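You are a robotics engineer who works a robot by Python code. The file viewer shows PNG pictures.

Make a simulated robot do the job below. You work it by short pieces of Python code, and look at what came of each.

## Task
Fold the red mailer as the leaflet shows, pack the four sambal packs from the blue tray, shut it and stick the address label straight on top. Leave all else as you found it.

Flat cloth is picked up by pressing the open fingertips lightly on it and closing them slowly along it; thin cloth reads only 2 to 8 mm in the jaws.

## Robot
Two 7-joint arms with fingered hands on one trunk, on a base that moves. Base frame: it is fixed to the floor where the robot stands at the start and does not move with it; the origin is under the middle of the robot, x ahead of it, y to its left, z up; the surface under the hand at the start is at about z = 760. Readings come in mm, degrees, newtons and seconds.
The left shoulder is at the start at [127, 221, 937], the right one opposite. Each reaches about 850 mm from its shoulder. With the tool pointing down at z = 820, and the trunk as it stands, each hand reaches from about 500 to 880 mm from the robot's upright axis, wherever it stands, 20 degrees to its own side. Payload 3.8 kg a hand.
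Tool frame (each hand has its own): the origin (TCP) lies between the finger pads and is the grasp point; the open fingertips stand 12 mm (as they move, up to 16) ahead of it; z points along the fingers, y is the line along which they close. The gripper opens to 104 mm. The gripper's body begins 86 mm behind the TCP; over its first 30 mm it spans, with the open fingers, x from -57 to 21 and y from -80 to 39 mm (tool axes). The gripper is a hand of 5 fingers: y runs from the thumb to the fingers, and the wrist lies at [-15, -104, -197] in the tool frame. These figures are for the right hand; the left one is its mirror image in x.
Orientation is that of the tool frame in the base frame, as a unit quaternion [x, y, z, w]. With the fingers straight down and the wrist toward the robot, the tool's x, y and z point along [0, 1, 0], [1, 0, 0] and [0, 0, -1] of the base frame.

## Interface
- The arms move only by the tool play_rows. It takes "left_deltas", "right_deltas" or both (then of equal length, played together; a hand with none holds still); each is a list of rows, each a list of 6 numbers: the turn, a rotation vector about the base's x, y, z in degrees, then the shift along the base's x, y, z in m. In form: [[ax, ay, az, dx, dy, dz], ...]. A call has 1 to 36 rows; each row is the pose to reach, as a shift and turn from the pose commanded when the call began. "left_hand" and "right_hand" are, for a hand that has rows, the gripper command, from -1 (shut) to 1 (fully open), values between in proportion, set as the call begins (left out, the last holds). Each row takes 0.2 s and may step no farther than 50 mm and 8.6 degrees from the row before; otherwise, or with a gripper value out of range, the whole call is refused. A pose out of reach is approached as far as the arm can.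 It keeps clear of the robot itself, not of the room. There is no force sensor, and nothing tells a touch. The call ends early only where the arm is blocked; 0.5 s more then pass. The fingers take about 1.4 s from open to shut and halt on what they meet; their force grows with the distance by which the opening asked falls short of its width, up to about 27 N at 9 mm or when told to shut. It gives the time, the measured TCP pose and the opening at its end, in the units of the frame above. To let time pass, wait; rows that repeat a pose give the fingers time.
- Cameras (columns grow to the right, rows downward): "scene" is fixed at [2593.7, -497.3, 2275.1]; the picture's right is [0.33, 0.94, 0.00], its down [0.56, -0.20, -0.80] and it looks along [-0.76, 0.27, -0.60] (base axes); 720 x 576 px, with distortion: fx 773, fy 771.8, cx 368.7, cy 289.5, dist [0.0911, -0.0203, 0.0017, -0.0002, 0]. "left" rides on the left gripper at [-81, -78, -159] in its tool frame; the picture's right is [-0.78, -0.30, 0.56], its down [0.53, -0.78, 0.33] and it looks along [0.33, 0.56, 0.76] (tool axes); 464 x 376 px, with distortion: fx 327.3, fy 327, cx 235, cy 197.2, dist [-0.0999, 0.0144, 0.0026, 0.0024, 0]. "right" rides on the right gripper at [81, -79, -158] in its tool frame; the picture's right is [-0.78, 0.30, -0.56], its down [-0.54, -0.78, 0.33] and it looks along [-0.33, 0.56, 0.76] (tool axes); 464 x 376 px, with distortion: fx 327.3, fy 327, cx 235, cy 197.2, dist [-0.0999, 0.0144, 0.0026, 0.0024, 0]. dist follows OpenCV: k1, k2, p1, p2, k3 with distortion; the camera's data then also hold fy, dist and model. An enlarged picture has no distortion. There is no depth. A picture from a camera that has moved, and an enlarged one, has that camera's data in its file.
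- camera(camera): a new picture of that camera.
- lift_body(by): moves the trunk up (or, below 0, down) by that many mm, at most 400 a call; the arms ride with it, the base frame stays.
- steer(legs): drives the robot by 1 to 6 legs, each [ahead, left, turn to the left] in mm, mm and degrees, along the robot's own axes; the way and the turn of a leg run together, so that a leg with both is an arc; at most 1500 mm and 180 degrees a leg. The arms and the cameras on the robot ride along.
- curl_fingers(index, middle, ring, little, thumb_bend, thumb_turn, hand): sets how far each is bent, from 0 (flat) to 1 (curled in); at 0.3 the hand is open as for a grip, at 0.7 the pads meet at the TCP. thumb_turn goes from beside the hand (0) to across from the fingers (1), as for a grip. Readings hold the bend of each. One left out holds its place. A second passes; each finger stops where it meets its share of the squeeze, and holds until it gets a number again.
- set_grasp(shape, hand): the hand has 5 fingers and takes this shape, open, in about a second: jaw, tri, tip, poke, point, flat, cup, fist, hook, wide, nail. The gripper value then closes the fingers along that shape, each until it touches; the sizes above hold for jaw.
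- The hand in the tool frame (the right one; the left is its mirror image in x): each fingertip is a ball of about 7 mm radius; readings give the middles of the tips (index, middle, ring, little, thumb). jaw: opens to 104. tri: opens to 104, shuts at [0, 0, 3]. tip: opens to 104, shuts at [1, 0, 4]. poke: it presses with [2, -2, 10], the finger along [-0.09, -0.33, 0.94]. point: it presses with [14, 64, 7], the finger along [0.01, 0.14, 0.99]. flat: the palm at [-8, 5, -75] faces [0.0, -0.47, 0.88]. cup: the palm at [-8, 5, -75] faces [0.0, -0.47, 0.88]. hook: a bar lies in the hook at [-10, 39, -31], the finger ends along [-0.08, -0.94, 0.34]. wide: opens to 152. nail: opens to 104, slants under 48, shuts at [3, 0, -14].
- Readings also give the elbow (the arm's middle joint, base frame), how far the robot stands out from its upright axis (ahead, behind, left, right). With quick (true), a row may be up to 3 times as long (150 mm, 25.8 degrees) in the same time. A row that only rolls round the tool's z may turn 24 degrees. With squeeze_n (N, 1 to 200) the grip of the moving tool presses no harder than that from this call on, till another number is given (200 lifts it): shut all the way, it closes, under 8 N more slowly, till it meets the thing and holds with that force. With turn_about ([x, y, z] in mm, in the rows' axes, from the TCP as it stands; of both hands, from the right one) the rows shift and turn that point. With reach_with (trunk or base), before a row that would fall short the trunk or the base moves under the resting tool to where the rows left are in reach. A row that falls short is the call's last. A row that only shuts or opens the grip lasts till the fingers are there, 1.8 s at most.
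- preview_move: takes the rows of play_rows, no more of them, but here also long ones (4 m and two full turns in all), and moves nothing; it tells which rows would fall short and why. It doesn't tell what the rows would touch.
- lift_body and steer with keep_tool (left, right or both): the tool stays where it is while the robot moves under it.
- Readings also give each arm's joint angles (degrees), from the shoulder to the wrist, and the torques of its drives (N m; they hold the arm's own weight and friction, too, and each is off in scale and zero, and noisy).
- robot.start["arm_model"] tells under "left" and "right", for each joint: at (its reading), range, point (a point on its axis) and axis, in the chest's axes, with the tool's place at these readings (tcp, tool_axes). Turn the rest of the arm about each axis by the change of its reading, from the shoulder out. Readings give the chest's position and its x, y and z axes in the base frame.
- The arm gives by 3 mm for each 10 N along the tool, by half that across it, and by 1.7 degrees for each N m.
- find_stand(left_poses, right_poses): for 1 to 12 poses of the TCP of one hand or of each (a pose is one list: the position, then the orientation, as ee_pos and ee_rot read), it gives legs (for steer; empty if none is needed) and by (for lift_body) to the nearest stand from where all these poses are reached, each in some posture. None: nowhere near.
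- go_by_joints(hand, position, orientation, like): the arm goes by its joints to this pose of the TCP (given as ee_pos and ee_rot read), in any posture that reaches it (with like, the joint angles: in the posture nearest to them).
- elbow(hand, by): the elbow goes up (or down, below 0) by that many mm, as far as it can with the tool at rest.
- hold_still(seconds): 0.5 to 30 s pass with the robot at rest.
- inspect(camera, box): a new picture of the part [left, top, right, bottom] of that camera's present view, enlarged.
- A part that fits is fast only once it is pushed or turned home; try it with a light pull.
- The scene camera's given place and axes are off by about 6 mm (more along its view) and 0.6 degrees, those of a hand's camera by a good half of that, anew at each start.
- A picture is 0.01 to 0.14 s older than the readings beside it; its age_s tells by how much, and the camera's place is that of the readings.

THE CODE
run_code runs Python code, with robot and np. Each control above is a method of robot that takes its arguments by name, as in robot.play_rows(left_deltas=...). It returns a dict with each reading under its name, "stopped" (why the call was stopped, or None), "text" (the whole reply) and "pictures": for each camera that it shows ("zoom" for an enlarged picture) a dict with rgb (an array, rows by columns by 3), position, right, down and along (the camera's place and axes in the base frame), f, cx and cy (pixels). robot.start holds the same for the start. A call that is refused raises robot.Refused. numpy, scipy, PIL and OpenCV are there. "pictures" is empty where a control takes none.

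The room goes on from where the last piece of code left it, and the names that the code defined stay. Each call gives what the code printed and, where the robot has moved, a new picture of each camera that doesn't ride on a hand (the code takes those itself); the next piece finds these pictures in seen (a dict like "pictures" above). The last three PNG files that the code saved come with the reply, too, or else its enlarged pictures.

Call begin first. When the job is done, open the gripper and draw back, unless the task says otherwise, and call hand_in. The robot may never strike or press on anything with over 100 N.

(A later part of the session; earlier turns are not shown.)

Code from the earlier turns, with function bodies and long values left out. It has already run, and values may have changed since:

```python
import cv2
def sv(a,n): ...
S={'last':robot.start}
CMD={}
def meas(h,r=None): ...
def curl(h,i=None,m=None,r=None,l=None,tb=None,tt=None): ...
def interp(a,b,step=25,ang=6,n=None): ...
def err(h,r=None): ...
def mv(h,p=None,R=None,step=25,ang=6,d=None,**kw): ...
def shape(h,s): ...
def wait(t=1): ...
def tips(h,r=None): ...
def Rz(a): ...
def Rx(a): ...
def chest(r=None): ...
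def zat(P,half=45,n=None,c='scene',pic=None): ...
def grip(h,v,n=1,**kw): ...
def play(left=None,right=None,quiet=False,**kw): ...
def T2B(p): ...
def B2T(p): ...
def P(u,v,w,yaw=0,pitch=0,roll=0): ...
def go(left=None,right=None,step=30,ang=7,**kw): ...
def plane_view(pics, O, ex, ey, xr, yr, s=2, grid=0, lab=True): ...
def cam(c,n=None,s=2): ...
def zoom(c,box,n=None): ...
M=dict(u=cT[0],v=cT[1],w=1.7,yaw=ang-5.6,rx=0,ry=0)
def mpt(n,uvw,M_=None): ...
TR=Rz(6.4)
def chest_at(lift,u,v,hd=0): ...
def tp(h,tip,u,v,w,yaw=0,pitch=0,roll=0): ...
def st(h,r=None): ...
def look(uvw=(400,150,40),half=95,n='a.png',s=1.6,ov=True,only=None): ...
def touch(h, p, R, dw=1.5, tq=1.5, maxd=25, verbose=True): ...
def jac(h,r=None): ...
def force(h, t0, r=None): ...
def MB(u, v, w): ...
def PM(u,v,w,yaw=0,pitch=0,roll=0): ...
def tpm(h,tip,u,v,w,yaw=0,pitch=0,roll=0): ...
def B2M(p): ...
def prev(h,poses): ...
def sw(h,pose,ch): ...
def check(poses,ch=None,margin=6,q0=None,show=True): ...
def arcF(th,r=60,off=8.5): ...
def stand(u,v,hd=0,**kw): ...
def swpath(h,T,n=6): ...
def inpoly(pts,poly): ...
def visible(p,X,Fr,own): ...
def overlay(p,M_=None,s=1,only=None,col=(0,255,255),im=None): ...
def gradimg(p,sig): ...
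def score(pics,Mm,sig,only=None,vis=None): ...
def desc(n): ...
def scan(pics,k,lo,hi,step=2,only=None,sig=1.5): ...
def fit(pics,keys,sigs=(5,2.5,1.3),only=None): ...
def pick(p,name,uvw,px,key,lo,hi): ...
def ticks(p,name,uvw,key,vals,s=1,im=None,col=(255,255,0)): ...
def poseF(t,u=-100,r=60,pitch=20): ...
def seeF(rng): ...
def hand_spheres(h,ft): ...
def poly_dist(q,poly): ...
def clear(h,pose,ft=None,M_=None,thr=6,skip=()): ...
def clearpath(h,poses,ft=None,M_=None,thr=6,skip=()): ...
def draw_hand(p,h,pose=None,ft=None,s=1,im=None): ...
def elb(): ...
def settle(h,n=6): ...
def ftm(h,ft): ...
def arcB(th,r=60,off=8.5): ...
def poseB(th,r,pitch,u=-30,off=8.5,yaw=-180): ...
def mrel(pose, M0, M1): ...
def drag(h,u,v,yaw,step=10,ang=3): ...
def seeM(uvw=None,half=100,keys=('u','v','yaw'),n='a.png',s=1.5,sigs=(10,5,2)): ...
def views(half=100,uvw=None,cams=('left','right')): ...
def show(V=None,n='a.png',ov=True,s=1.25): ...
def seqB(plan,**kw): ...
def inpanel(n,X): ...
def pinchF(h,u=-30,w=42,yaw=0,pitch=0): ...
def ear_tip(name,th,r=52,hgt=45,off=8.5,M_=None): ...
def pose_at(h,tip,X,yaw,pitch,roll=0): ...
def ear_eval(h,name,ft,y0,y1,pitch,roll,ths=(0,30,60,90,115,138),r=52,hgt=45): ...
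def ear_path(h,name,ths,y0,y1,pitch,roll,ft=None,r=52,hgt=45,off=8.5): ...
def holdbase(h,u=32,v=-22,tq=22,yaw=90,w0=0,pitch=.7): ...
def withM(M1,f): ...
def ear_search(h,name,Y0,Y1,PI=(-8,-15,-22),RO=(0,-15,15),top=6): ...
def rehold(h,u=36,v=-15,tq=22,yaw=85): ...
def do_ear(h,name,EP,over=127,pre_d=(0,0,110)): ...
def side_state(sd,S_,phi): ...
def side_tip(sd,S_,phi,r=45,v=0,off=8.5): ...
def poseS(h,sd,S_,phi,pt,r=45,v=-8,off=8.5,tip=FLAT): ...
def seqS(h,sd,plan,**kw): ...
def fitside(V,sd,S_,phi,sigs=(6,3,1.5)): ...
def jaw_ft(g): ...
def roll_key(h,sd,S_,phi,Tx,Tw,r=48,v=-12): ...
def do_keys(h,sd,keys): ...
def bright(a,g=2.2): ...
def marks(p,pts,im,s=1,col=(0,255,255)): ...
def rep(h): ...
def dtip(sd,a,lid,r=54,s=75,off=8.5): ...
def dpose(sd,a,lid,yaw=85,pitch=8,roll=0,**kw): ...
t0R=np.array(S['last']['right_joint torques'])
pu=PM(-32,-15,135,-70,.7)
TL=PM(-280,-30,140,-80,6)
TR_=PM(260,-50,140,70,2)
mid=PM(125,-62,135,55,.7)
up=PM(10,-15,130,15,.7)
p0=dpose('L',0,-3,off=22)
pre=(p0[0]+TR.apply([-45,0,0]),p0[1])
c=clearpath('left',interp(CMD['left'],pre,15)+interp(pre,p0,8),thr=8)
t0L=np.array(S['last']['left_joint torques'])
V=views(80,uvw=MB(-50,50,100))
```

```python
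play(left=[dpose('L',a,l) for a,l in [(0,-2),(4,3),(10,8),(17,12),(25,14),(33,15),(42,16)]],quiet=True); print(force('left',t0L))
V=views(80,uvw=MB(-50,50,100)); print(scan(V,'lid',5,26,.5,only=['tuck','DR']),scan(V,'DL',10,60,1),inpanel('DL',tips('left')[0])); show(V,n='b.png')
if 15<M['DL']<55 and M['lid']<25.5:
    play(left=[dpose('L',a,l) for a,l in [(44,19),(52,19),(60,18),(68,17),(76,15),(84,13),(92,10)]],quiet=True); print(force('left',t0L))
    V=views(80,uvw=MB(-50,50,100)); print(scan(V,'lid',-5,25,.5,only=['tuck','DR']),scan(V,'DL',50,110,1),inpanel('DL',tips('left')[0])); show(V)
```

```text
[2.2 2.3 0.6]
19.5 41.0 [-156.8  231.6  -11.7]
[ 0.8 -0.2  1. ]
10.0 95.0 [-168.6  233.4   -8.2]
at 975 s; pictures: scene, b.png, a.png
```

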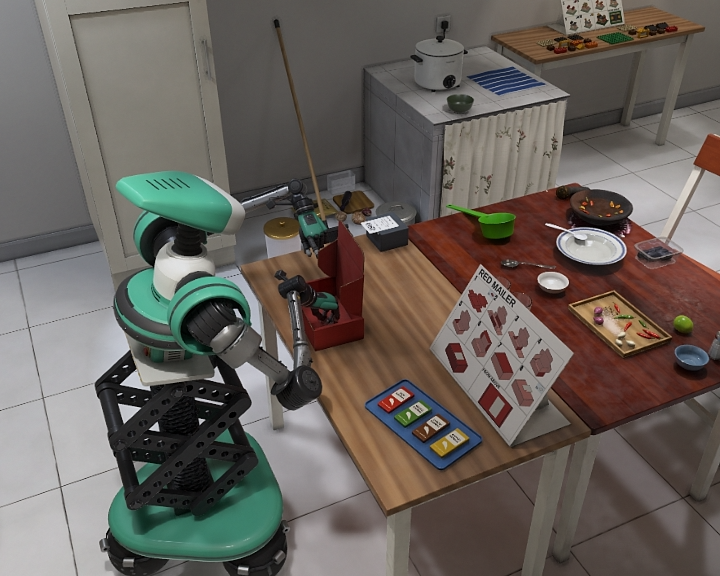

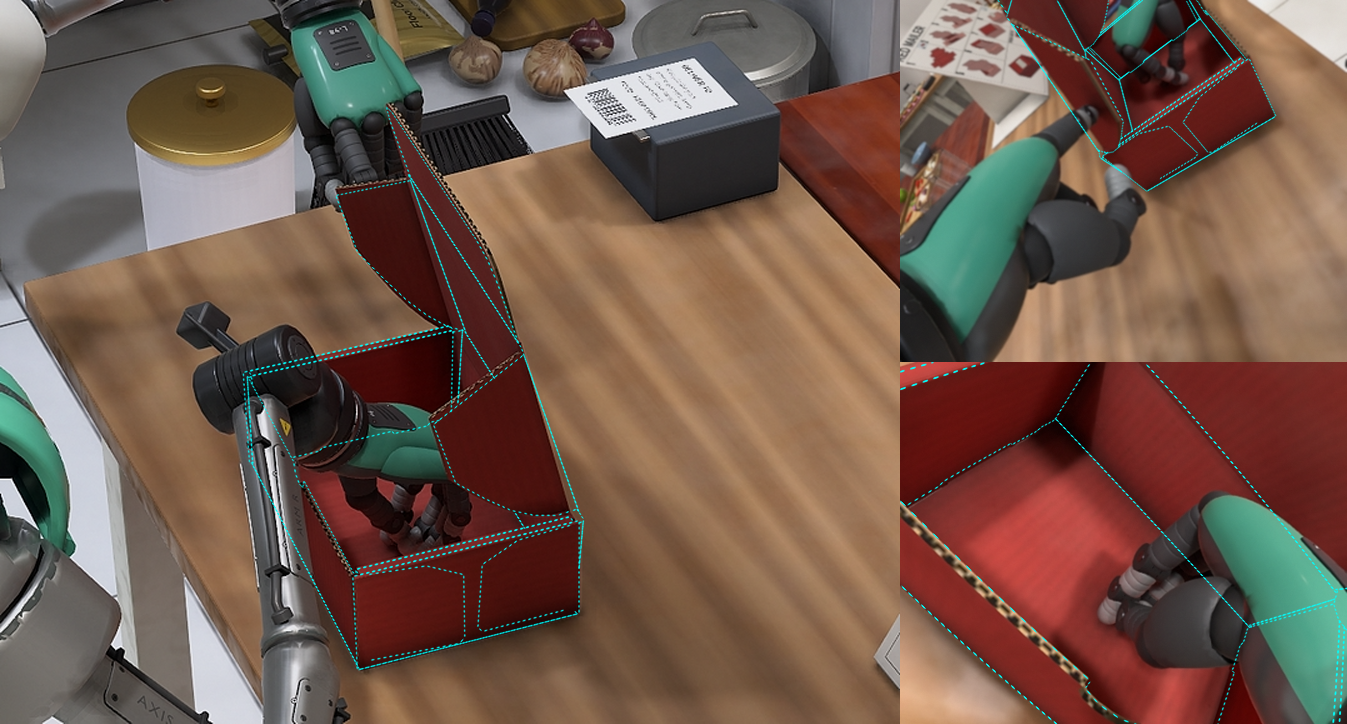

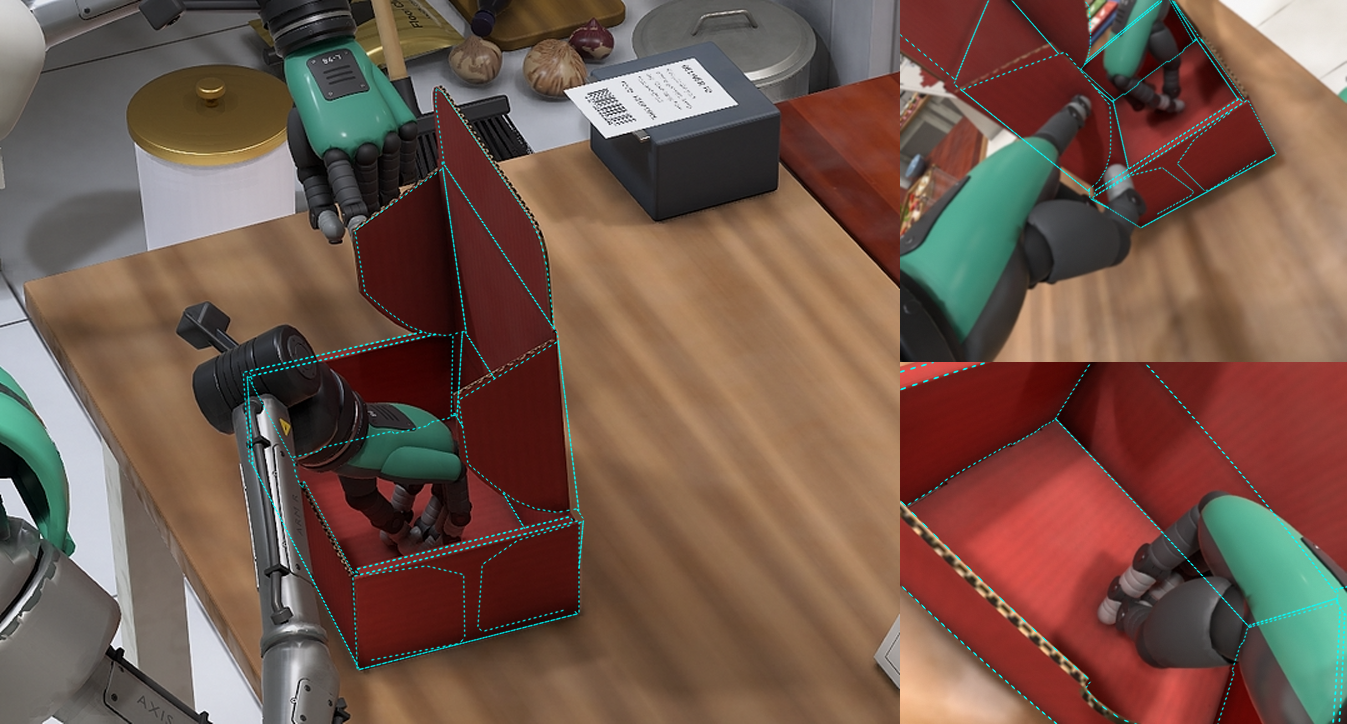

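```python
play(left=[dpose('L',a,l,r=r_) for a,l,r_ in [(99,7,53),(106,4,52),(113,1,51),(120,-1,51),(126,-3,51)]],quiet=True); print(force('left',t0L))
V=views(80,uvw=MB(-50,50,100)); print(scan(V,'lid',-20,20,.5,only=['tuck','DR']),scan(V,'DL',100,150,1),inpanel('DL',tips('left')[0])); show(V)
play(left=[dpose('L',a,l,r=51) for a,l in [(118,-1),(108,0),(98,1),(88,1),(78,1),(66,1)]],quiet=True); wait(.5)
V=views(80,uvw=MB(-50,50,100)); print(scan(V,'lid',-20,20,.5,only=['tuck','DR']),scan(V,'DL',60,110,1)); fit(V,['lid','DL','DR'],sigs=(1.5,)); show(V,n='b.png')
```

```text
[ 0.3 -2.3  2.8]
-7.0 132.0 [-160.7  233.8  -10.4]
-3.5 90.0
{'lid': -3.5, 'DL': 90.0, 'DR': 93.8}
at 980 s; pictures: scene, a.png, b.png
```

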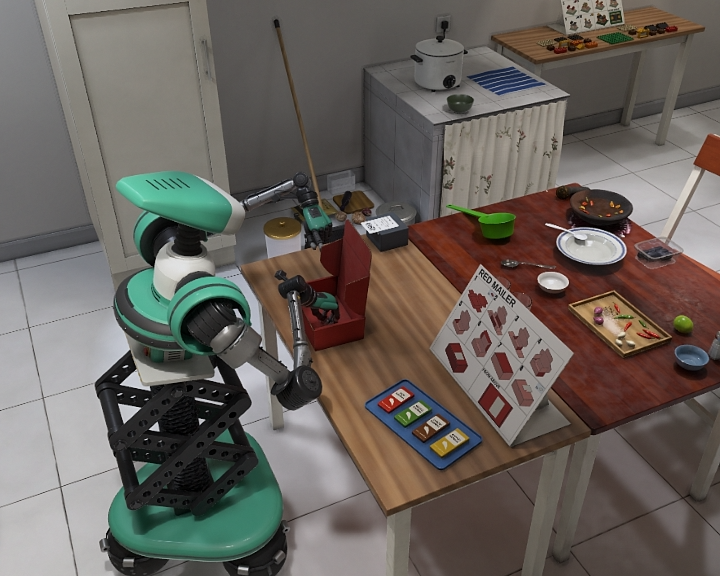

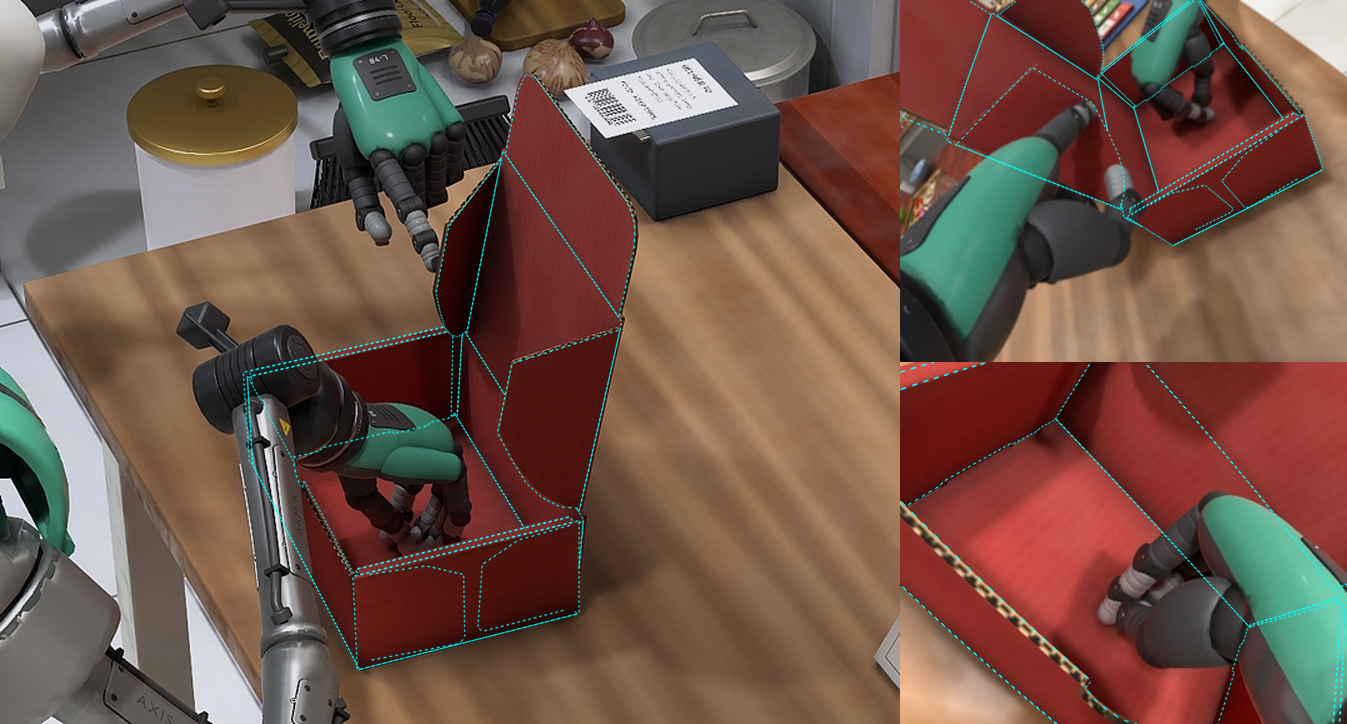

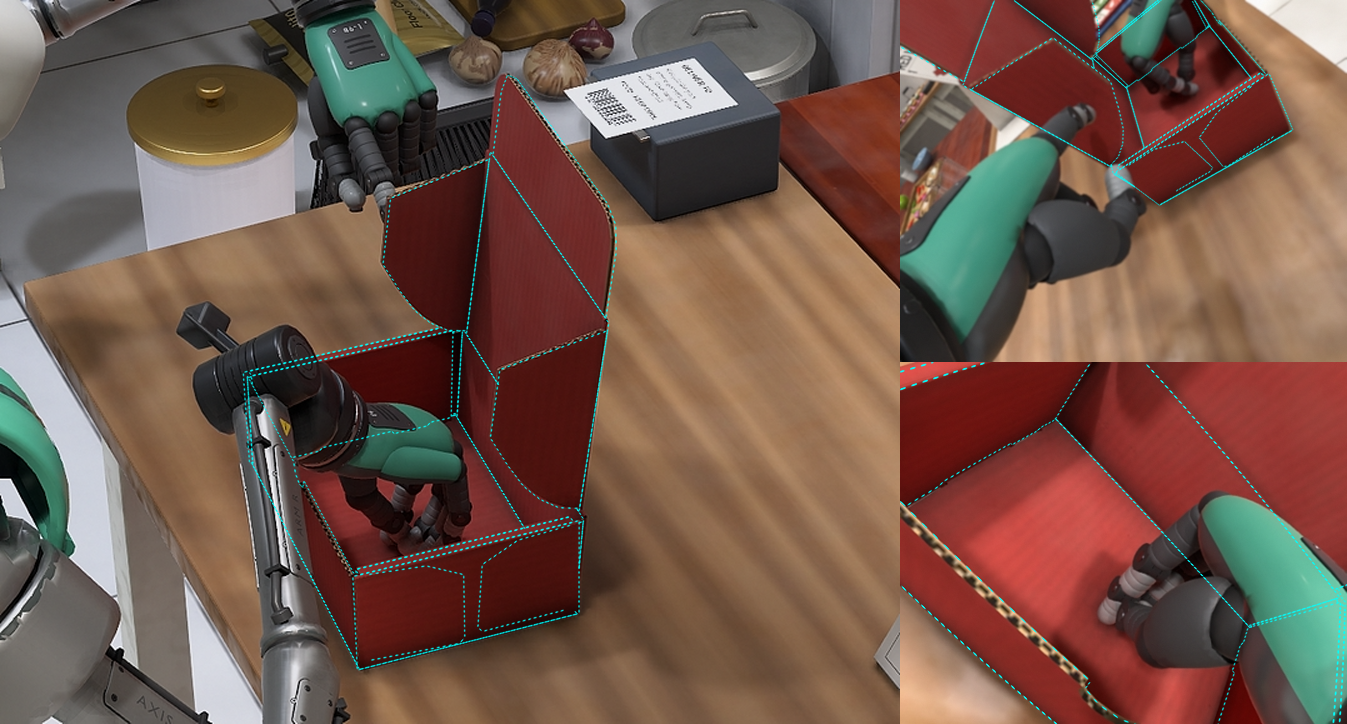

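```python
mv('left',d=TR.apply([-70,-30,0]),quiet=True)
mv('right',d=[0,0,14],step=7,quiet=True); go(right=PM(10,-20,135,15,.7),quiet=True)
shape('left','jaw'); grip('right',0.1,1,squeeze_n=200); wait(.5); print(S['last']['right_fingertips'])
ftp=np.array(S['last']['right_fingertips'])
for yaw,pitch,roll,u_,v_ in [(0,0,0,0,0),(0,-8,0,0,0),(0,0,0,-35,12),(0,-8,0,35,-20),(90,0,0,-40,-10),(90,0,0,35,-10),(90,0,15,35,-10),(90,0,-15,35,-10),(90,0,20,-35,-5),(90,0,-20,-35,-5),(90,-10,20,35,-5),(90,-10,-20,35,-5)]:
    out={}
    for w_ in (12,24,48,80,110):
        for k,x in clear('right',PM(u_,v_,w_,yaw,pitch,roll),ftp,thr=12,skip=('base','table')).items(): out[k]=min(x,out.get(k,99))
    print((yaw,pitch,roll,u_,v_),out)
```

```text
[[5.8, 35.4, 3.7], [-10.8, 35.6, 4.2], [-28.0, 36.2, -0.9], [-42.4, 38.2, -12.2], [-0.2, -36.2, 3.2]]
(0, 0, 0, 0, 0) {}
(0, -8, 0, 0, 0) {}
(0, 0, 0, -35, 12) {'middle/B': 5.4, 'ring/B': 9.7, 'middle/lid': 8.1}
(0, -8, 0, 35, -20) {'thumb/F': 4.6}
(90, 0, 0, -40, -10) {'wrist/DR': 5.3, 'middle/IL': 10.2, 'middle/PL': 10.2, 'ring/DL': 10.1}
(90, 0, 0, 35, -10) {'wrist/DR': 1.7, 'palm/DR': 9.0, 'flange/DR': -15.1}
(90, 0, 15, 35, -10) {'wrist/lid': -0.0, 'flange/lid': 11.1, 'wrist/DR': -1.7, 'palm/DR': 9.1, 'camera/DR': 9.4, 'flange/DR': -27.1, 'wrist/tuck': 6.6}
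(90, 0, -15, 35, -10) {}
(90, 0, 20, -35, -5) {'palm/B': 3.3, 'little/B': 6.1, 'wrist/lid': -30.3, 'palm/lid': 1.4, 'little/lid': 6.4, 'flange/lid': -8.4, 'wrist/tuck': -33.4, 'wrist/DR': 1.1, 'flange/tuck': 0.8}
(90, 0, -20, -35, -5) {}
(90, -10, 20, 35, -5) {'palm/B': 3.5, 'little/B': 7.4, 'wrist/lid': -24.7, 'palm/lid': 0.3, 'little/lid': 8.5, 'flange/lid': -10.8, 'wrist/tuck': -31.3, 'wrist/DR': -30.9, 'camera/DR': 5.1, 'flange/DR': -15.7, 'flange/tuck': -1.7}
(90, -10, -20, 35, -5) {}
at 987 s; pictures: scene
```

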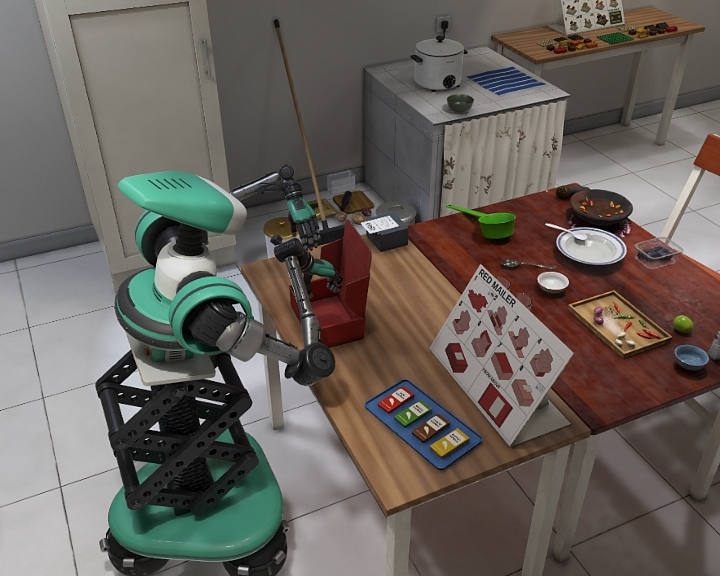

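```python
PK={'red':[810,181,17],'green':[876,199,15],'brown':[941,216,16.5],'mango':[1007,235,13]}
for ro in (-10,-12):
    out={}
    for w_ in (12,24,48,80,110):
        for k,x in clear('right',PM(34,-12,w_,90,0,ro),ftp,thr=15,skip=('base','table')).items(): out[k]=min(x,out.get(k,99))
    print(ro,out)
for stv in [(600,-330),(660,-320),(760,-320)]:
    ch=chest_at(120,*stv); print(stv)
    check({'right':[P(PK[k][0],PK[k][1]-10,w_,90+PK[k][2],0,-10) for k in ('red','mango') for w_ in (10,120)]+[PM(u_,-12,w_,90,0,-10) for u_ in(34,-34) for w_ in (120,10)]},ch,q0=[60,34,-31,90,88,-90,-54])
TL=P(440-504,-320+453,183,45,50)
check({'left':[TL]},q0=S['last']['left_joint angles']); print(swpath('left',TL),S['last']['left_joint angles'],B2T(CMD['left'][0]))
```

```text
-10 {'wrist/DR': 13.9, 'flange/DR': 10.9}
-12 {}
(600, -330)
   right [ 45.  45. -29.  93.  89. -88. -84.] e 0.0 sw 470 elb [1019. -125.  155.]
   right [ 55.  46. -26.  97.  95. -98. -74.] e 0.0 sw 455 elb [1023.  -99.  186.]
   right [  61.   47.  -27.   52.   88. -100. -113.] e 0.0 sw 584 elb [1024.  -87.  203.]
   right [  71.   50.  -28.   58.   92. -109. -103.] e 0.0 sw 572 elb [1037.  -81.  240.]
   right [ 72.   6. -60.  96.  59. -78. -16.] e 0.0 sw 461 elb [827.  -2. 187.]
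   right [ 63.   8. -66.  92.  53. -66. -21.] e 0.0 sw 476 elb [837. -30. 145.]
   right [ 75.  -6. -62.  82.  55. -75. -16.] e 0.0 sw 508 elb [764.  -1. 203.]
   right [ 66.  -4. -68.  78.  51. -64. -20.] e 0.0 sw 521 elb [773. -24. 159.]
(660, -320)
   right [ 46.  41. -33.  98.  85. -86. -76.] e 0.0 sw 452 elb [1061. -106.  143.]
   right [ 56.  41. -29. 102.  91. -96. -66.] e 0.0 sw 437 elb [1062.  -75.  174.]
   right [  53.   47.  -26.   68.   91.  -96. -102.] e 0.0 sw 547 elb [1088.  -98.  183.]
   right [  63.   50.  -24.   73.   94. -106.  -92.] e 0.0 sw 535 elb [1096.  -83.  216.]
   right [ 73.  -5. -61.  87.  54. -77. -14.] e 0.0 sw 492 elb [832.   6. 193.]
   right [ 64.  -2. -68.  83.  49. -65. -19.] e 0.0 sw 506 elb [843. -19. 150.]
   right [ 78. -17. -63.  69.  53. -72. -16.] e 0.2 sw 544 elb [771.  -1. 220.]
   right [ 68. -15. -70.  65.  49. -61. -20.] e 0.0 sw 556 elb [777. -21. 176.]
(760, -320)
   right [ 51.  30. -41.  97.  77. -83. -67.] e 0.0 sw 455 elb [1110.  -72.  131.]
   right [ 61.  29. -37. 101.  83. -93. -57.] e 0.0 sw 440 elb [1106.  -39.  165.]
   right [ 51.  43. -29.  80.  88. -90. -89.] e 0.1 sw 513 elb [1169.  -92.  164.]
   right [  61.   44.  -27.   84.   92. -100.  -79.] e 0.0 sw 500 elb [1175.  -71.  197.]
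   right [101. -17. -90.  63.  83. -51.  -8.] e 4.5 sw 566 elb [867.  18. 317.]
   right [ 79. -17. -83.  58.  61. -51. -13.] e 22.7 sw 577 elb [868.  -3. 217.]
   right [ 92. -17. -77.  54.  63. -55.  -2.] e 145.6 sw 622 elb [868.  15. 280.]
   right [ 78. -17. -83.  49.  57. -51.  -7.] e 158.3 sw 633 elb [868.  -6. 212.]
   left [  6.  -2.  33. 138. -18. -46.  15.] e 5.4 sw 274 elb [ 215. -255.   32.]
[497, 445, 392, 340, 297, 272, 274] [49.5, 59.2, -20.4, 84.8, 107.5, -96.7, -72.6] [111.2 176.  118.8]
at 987 s; pictures: none, as the robot has not moved
```

```python
mid=PM(110,-62,140,55,.7,-5); out_=P(650,130,150,100,0,-10)
c=clearpath('right',interp(CMD['right'],mid,10)+interp(mid,out_,10),thr=12); print(c,swpath('right',mid),[round(sw('right',x,chest())) for x in interp(mid,out_,n=6)])
assert not c or min(c.values())>4
go(right=mid,quiet=True); go(right=out_,left=P(-50,130,140,-60,0))
stand(620,-325); shape('right','tri'); grip('right',0.1,1); wait(.5); print(S['last']['right_fingertips']); elb()
go(right=P(880,190,130,106,0,-10))
pA=cam('right'); zA=zoom('scene',[355,370,495,480])
tv=lambda p,w: plane_view(p,T2B([0,0,w]),TR.apply([1,0,0]),TR.apply([0,1,0]),(740,1080),(80,330),2,20)
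sv(np.hstack([tv(pA,14),tv(zA,14)]),'a.png'); sv(cv2.resize(pA['rgb'],None,fx=2,fy=2),'b.png')
```

```text
{} [343, 325, 308, 293, 282, 272, 266] [278, 295, 315, 339, 363, 389]
left [336.8 -74.7 899.7] err [ 2.3  1.4 -0.3] [-0.2 -0.3  0.3] q [  5.  80.  19.  84. 113. -86. -66.]
right [1030.4    3.3  910.1] err [0.3 1.4 0.1] [ 0.  -0.1  0.2] q [ 47.  56. -19. 114. 100. -92. -61.]
base None [1054.1, -451.1, 96.6] [524.0, 386.0, 646.0, 537.0]
stand [ 623.3 -322.9] 0.19999999999998863
[[9.0, 36.6, 3.7], [-9.0, 36.3, 4.2], [-24.9, -6.8, -55.5], [-35.9, -8.4, -60.8], [-0.1, -36.0, 3.5]]
elbows [ 112.7 -227.7  279.2] [1079.8 -127.8  200.7]
right [1252.3   88.3  890.7] err [0.3 1.1 0.7] [0.  0.3 0.1] q [  56.   50.  -24.   92.   98. -100.  -79.]
at 997 s; pictures: scene, a.png, b.png
```

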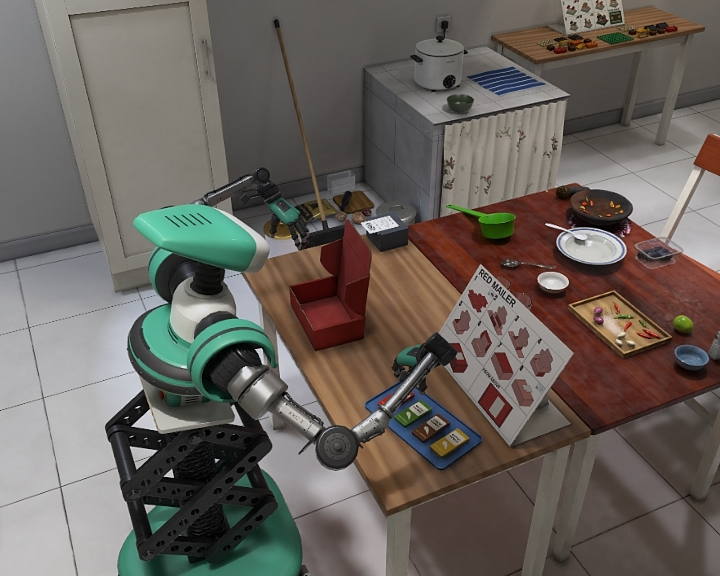

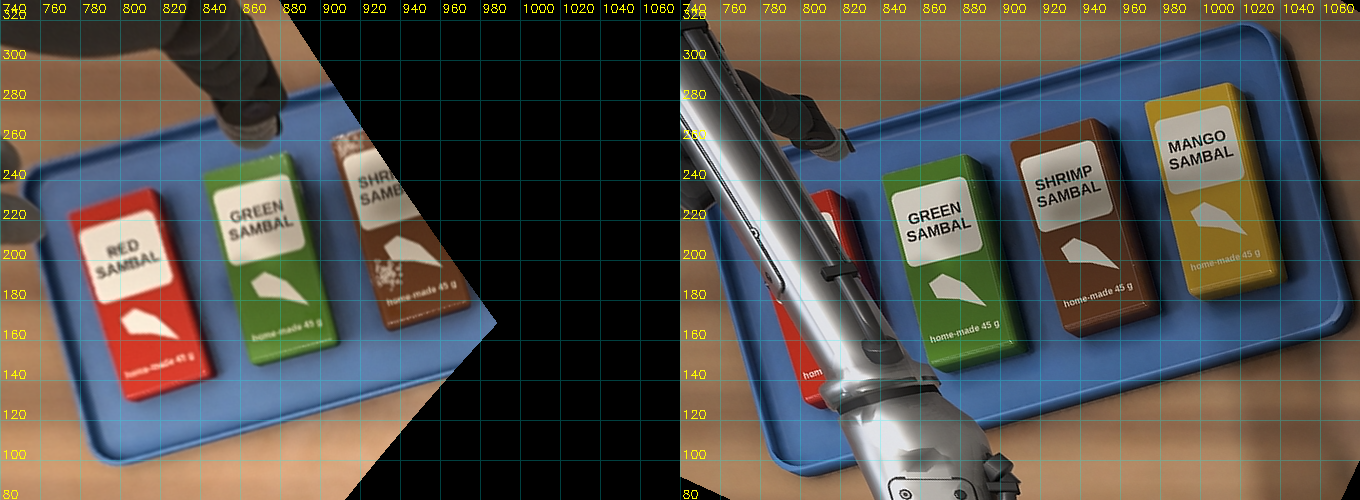

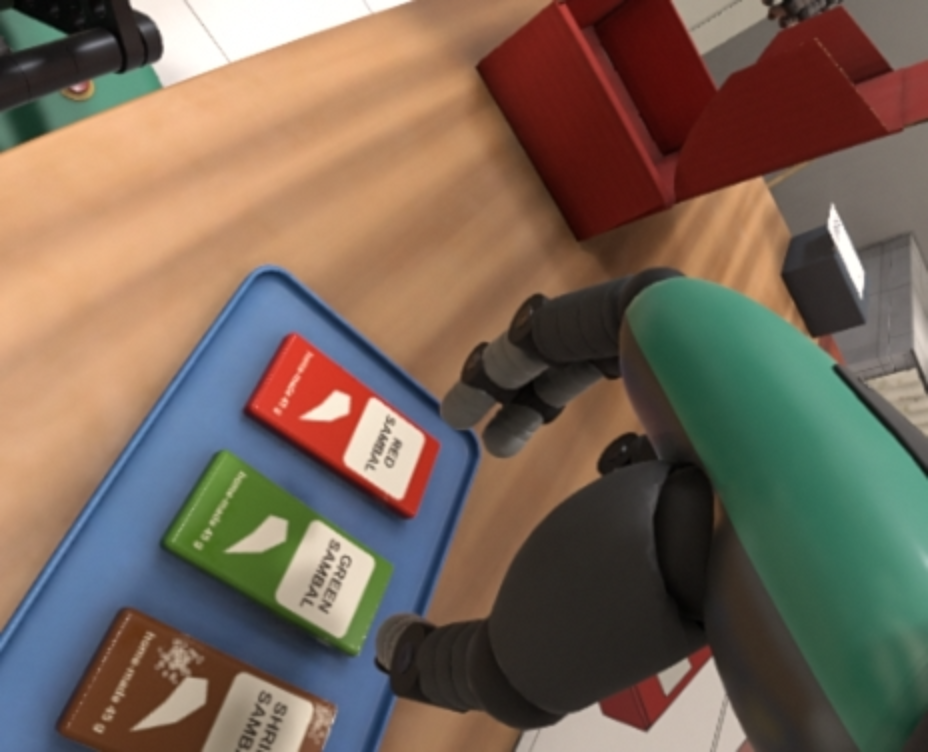

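```python
go(right=P(985,205,130,100,0,-10)); pB=cam('right')
def ncc_h(p1,p2,c,hw=(16,35),ws=np.arange(4,26,1.)):
    out=[]
    for w_ in ws:
        a,b=[plane_view(p,T2B([0,0,w_]),TR.apply([1,0,0]),TR.apply([0,1,0]),(c[0]-hw[0],c[0]+hw[0]),(c[1]-hw[1],c[1]+hw[1]),2).astype(float).mean(2) for p in (p1,p2)]
        a-=a.mean(); b-=b.mean(); out.append((a*b).sum()/np.sqrt((a*a).sum()*(b*b).sum()))
    return ws[int(np.argmax(out))],round(max(out),2)
print([ncc_h(pA,pB,PK[k]) for k in ('red','green')])
tv=lambda p,w: plane_view(p,T2B([0,0,w]),TR.apply([1,0,0]),TR.apply([0,1,0]),(760,1060),(110,310),2.4,20)
sv(np.hstack([tv(pA,15),tv(pB,15)]),'a.png'); sv(cv2.resize(pB['rgb'],None,fx=2,fy=2),'b.png')
```

```text
right [1355.   112.9  889.6] err [ 0.3 -0.9 -0.4] [-0.1  0.4 -0. ] q [  57.   56.  -20.   78.   98. -104.  -89.]
[(np.float64(16.0), np.float64(0.96)), (np.float64(16.0), np.float64(0.94))]
at 999 s; pictures: scene, a.png, b.png
```

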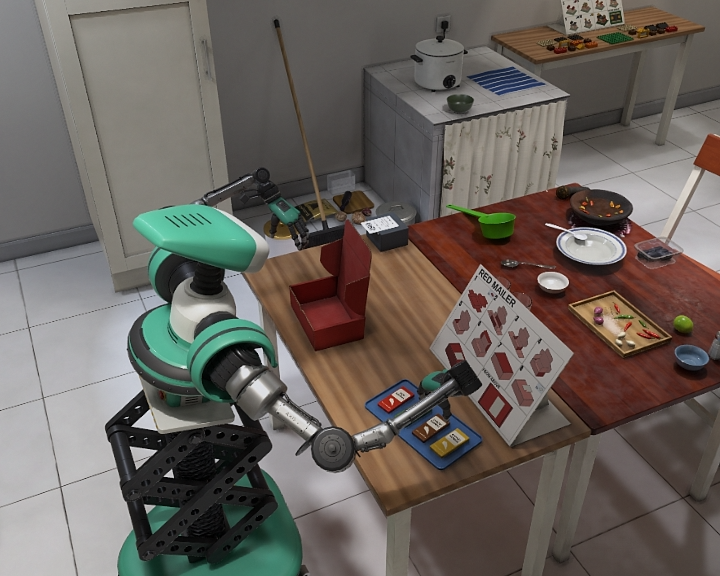

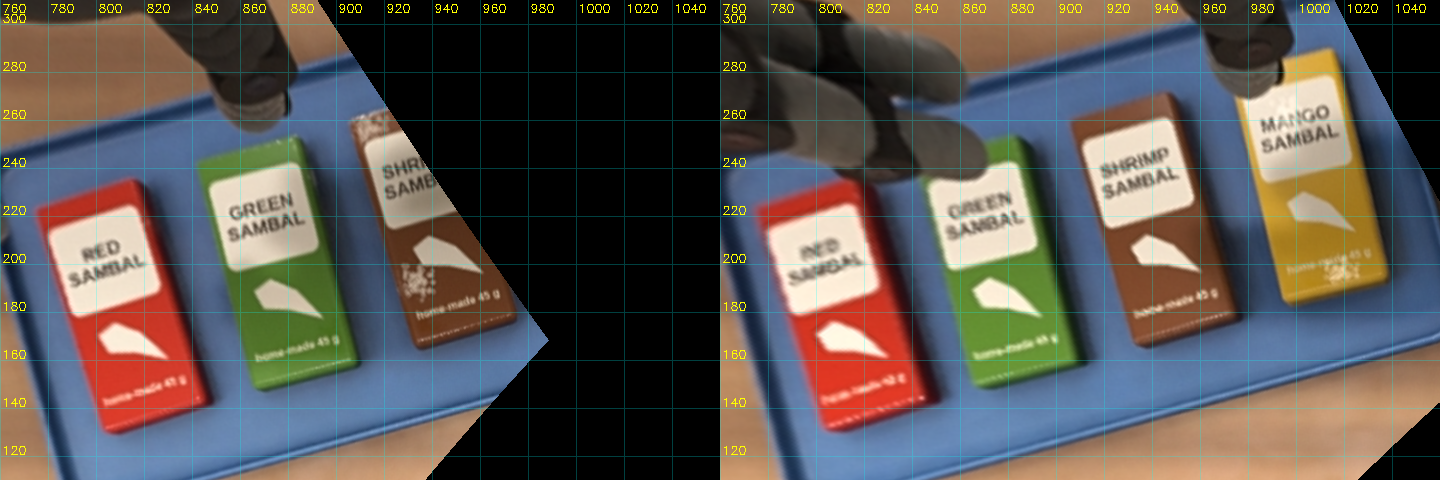

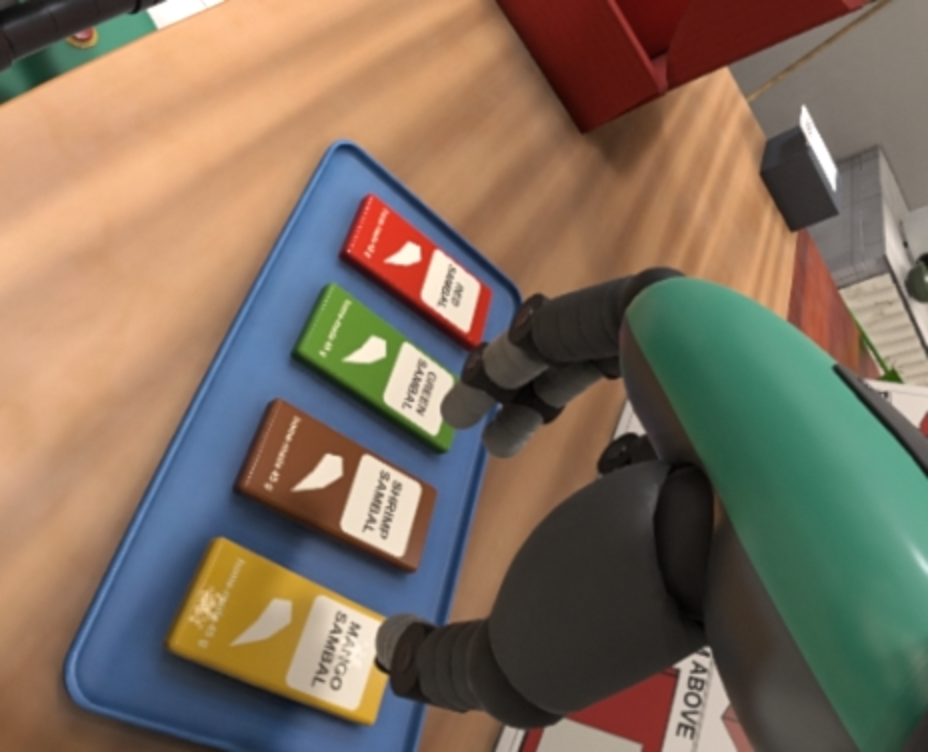

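```python
PK={'red':[811,182.6,17.9],'green':[875.5,200.3,14.3],'brown':[940.7,218.6,16.3],'mango':[1005,236.6,13.2]}
def pkpose(k,w,back=6):
    u,v,y=PK[k]; d=Rz(y).apply([0,-back,0]); return P(u+d[0],v+d[1],w,90+y,0,-10)
def lagdown(h,pose,dw=1.2,lag=1.2,maxd=12):
    go(**{h:pose},step=8,quiet=True); e0=err(h)[0][2]; out=[]
    for k in range(int(maxd/dw)):
        mv(h,d=[0,0,-dw],quiet=True); e=err(h)[0][2]-e0; out.append((round(float(B2T(meas(h)[0])[2]),1),round(float(e),1)))
        if e>lag: break
    print('lag',out); return e
def fixxy(h,pose,n=1):
    # take out the standing sideways error
    for k in range(n):
        e=meas(h)[0]-pose[0]; e[2]=0
        if np.linalg.norm(e)>0.8: mv(h,d=-e,quiet=True)
grip('right',0.04,1); go(right=pkpose('red',90),quiet=True); go(right=pkpose('red',34),step=15); fixxy('right',pkpose('red',34))
print(B2T(tips('right'))[[0,1,4]]); handpic_=cam('right','a.png')
```

```text
right [1188.7   66.3  794.8] err [ 2.  -0.4  0.8] [ 0.2  0.1 -0.2] q [ 46.  46. -29.  97.  90. -89. -80.]
[[780.8 160.9  27.5]
 [775.7 177.3  31. ]
 [844.3 189.2  30.3]]
at 1003 s; pictures: scene, a.png
```

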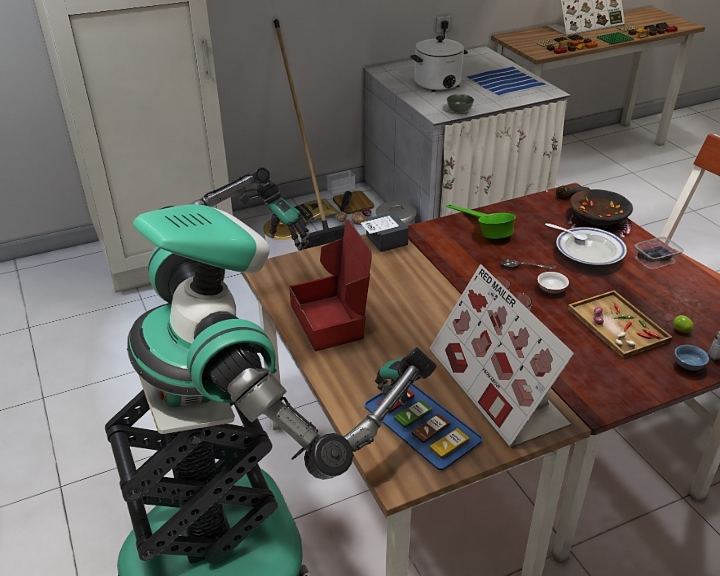

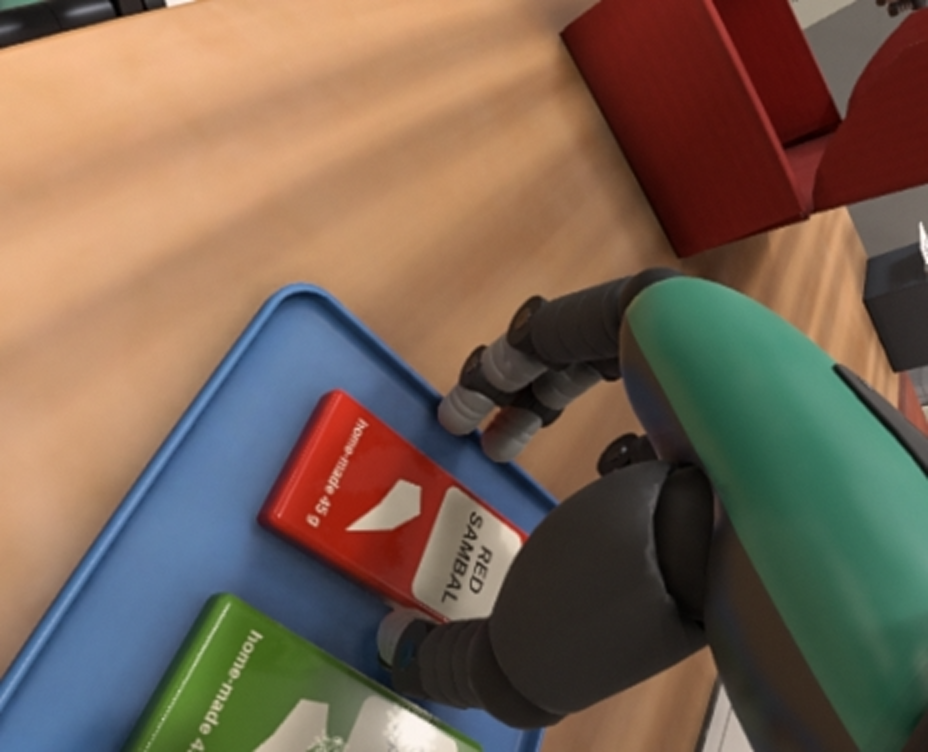

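```python
grip('right',-0.03,1); wait(.5); print(S['last']['right_fingertips'])
p_=CMD['right']; lagdown('right',(p_[0]+[0,0,-13],p_[1]),maxd=10)
print(B2T(tips('right'))[[0,1,4]])
mv('right',d=[0,0,1.5],quiet=True)
grip('right',-1,1,squeeze_n=10); r=wait(.6); print(r['right_fingertips'],B2T(meas('right')[0])); wpick=B2T(meas('right')[0])[2]
mv('right',d=[0,0,24],step=8,quiet=True); print(S['last']['right_fingertips']); cam('right','a.png'); z=zat(T2B([811,182,30]),40,'b.png')
```

```text
[[9.3, 32.3, 4.2], [-9.3, 31.4, 4.1], [-25.2, -7.4, -54.8], [-36.5, -7.8, -61.7], [0.8, -32.9, 2.7]]
lag [(19.3, 0.1), (18.6, 0.6), (18.3, 1.5)]
[[783.  159.1  12.6]
 [778.3 176.8  15.9]
 [842.7 186.6  15.5]]
[[9.0, 28.0, 3.3], [-7.5, 28.1, 4.5], [-25.0, -8.6, -62.1], [-35.8, -7.8, -66.7], [0.4, -27.9, 3.7]] [812.2 177.1  18.3]
[[9.0, 28.0, 3.3], [-8.8, 25.7, 3.9], [-25.9, -3.3, -65.4], [-37.3, -6.3, -70.6], [0.4, -27.9, 3.7]]
at 1010 s; pictures: scene, a.png, b.png
```

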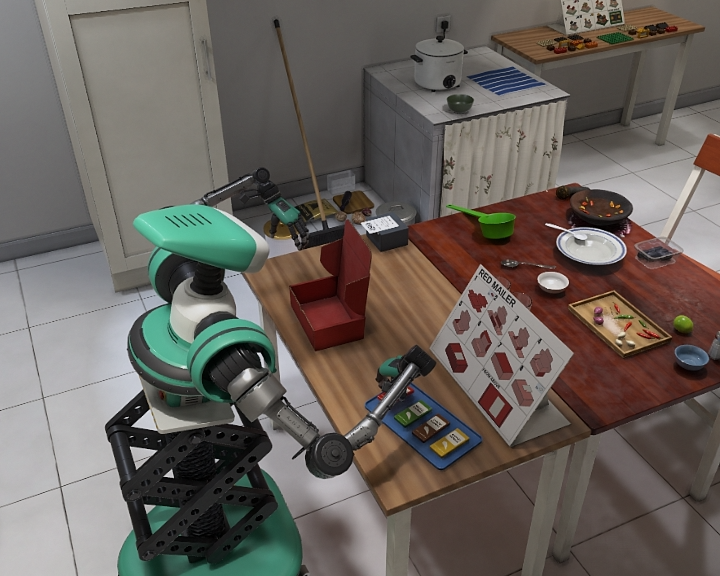

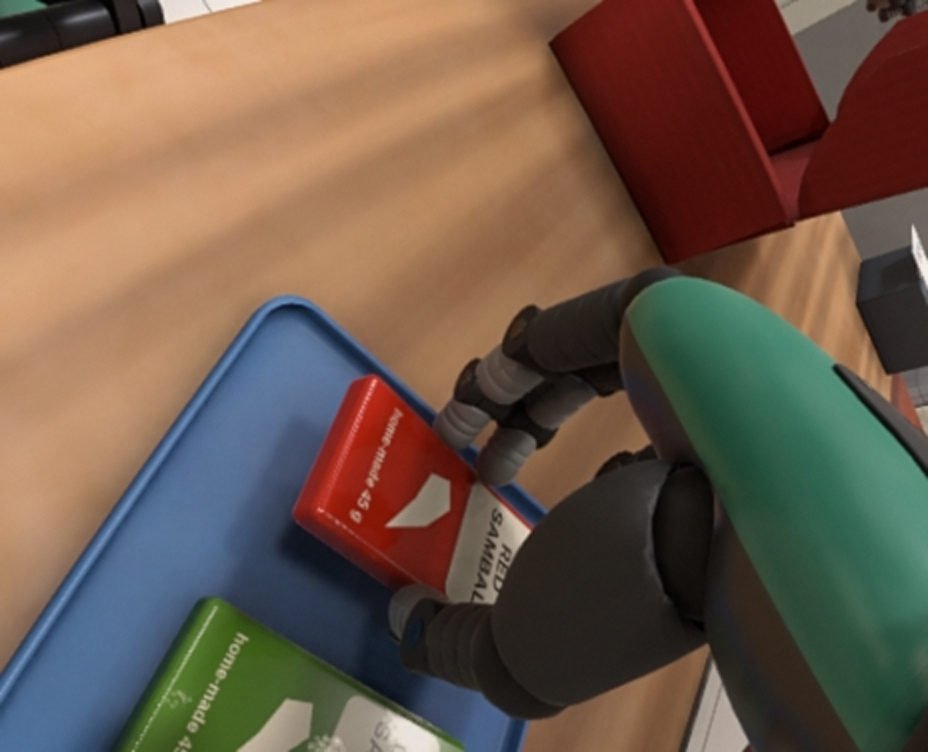

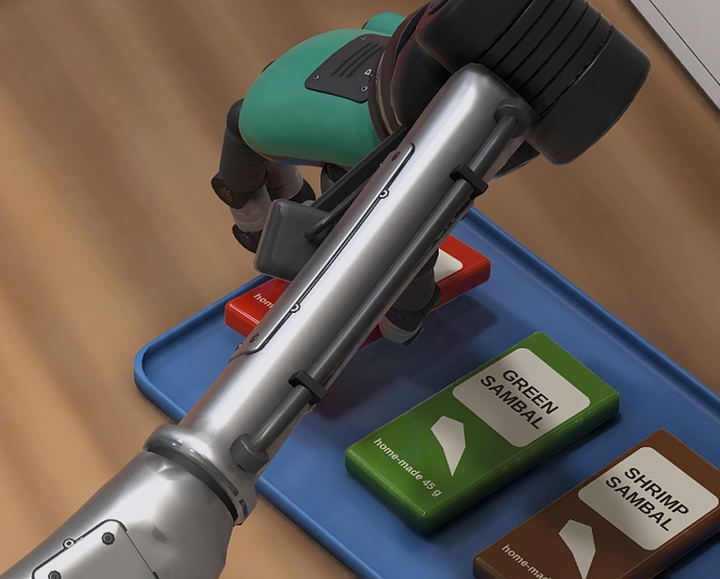

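```python
mv('right',d=[0,0,-16],step=8,quiet=True); p_=CMD['right']; lagdown('right',(p_[0]+[0,0,-3],p_[1]),maxd=6)
grip('right',-0.03,1); wait(.5); mv('right',d=[0,0,60],step=10,quiet=True); go(right=P(870,185,110,106,0,-8),quiet=True)
pA=cam('right'); sv(np.hstack([tv(pA,16),cv2.resize(pA['rgb'],(592,480))]),'a.png')
```

```text
lag [(26.5, 0.8), (26.3, 1.8)]
at 1017 s; pictures: scene, a.png
```

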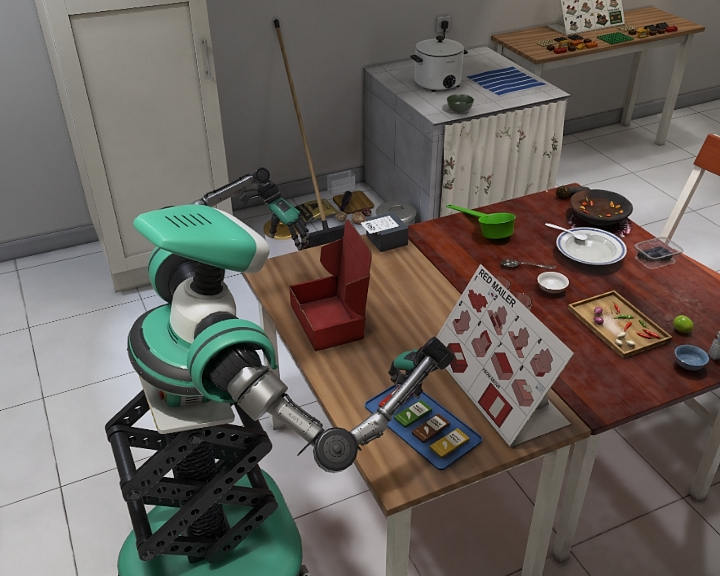

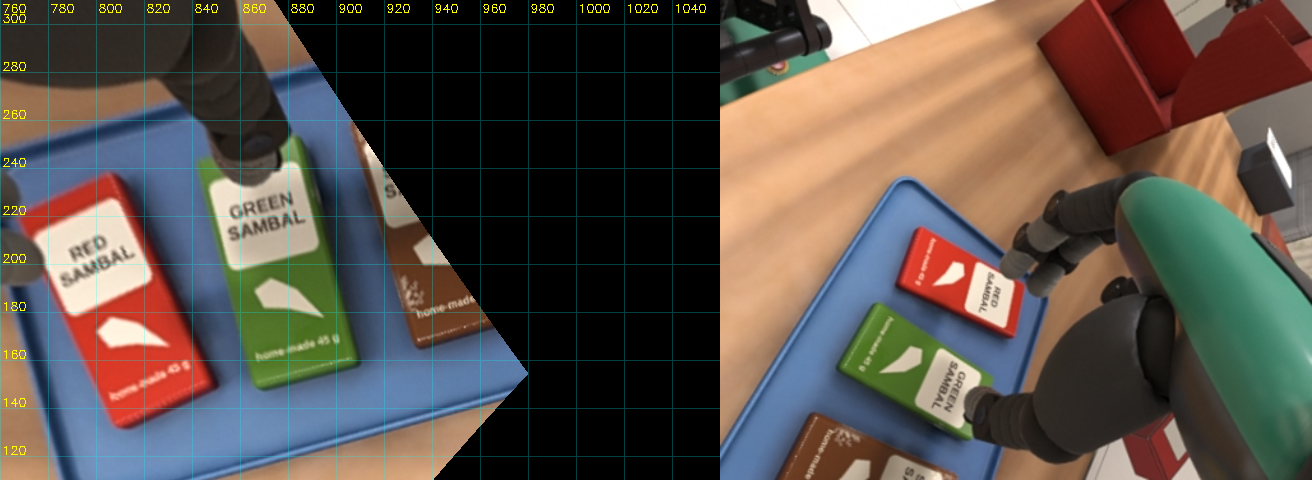

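```python
PK['red']=[809,185.5,24.7]
def pkpose(k,w,back=0,side=0,roll=-3,pitch=.7):
    u,v,y=PK[k]; d=Rz(y).apply([side,-back,0]); return P(u+d[0],v+d[1],w,90+y,pitch,roll)
def pickpack(k,**kw):
    go(right=pkpose(k,85,**kw),quiet=True); go(right=pkpose(k,32,**kw),step=15,quiet=True); fixxy('right',pkpose(k,32,**kw))
    p_=CMD['right']; lagdown('right',(p_[0]+[0,0,-12],p_[1]),maxd=10,lag=1.6)
    print(B2T(tips('right'))[[0,1,4]])
    mv('right',d=[0,0,1.0],quiet=True)
    grip('right',-1,1,squeeze_n=10); r=wait(.6); print(np.array(r['right_fingertips'])[[0,1,4]].ravel(),B2T(meas('right')[0])); S['wpick']=B2T(meas('right')[0])[2]
    mv('right',d=[0,0,24],step=8,quiet=True); wait(.5); print(np.array(S['last']['right_fingertips'])[[0,1,4]].ravel())
    p=cam('right'); z=zat(T2B([*PK[k][:2],30]),40)
    u,v,y=PK[k]; dw=B2T(meas('right')[0])[2]-S['wpick']
    cs=[T2B([*(np.array([u,v])+Rz(y).apply([a,b,0])[:2]),16+dw]) for a,b in[(-22,-49),(22,-49),(22,49),(-22,49)]]
    ims=[marks(q,list(enumerate(cs)),cv2.resize(q['rgb'],None,fx=s,fy=s),s) for q,s in((p,579/376),(z,1))]
    sv(np.hstack([i[:579] for i in ims]),'a.png')
grip('right',0.02,1); pickpack('green')
```

```text
lag [(18.8, 0.1), (17.6, 0.1), (16.3, 0.0), (15.9, 0.8), (15.9, 2.0)]
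[[845.5 182.7  11.8]
 [841.7 200.4  12.6]
 [909.7 208.4  13.6]]
[  7.8  26.7   4.2  -8.3  26.6   4.6   0.4 -31.6   2.6] [876.  200.2  16.1]
[  7.8  26.7   4.2  -8.9  26.6   3.5  -1.1 -30.4   2.7]
at 1026 s; pictures: scene, a.png
```

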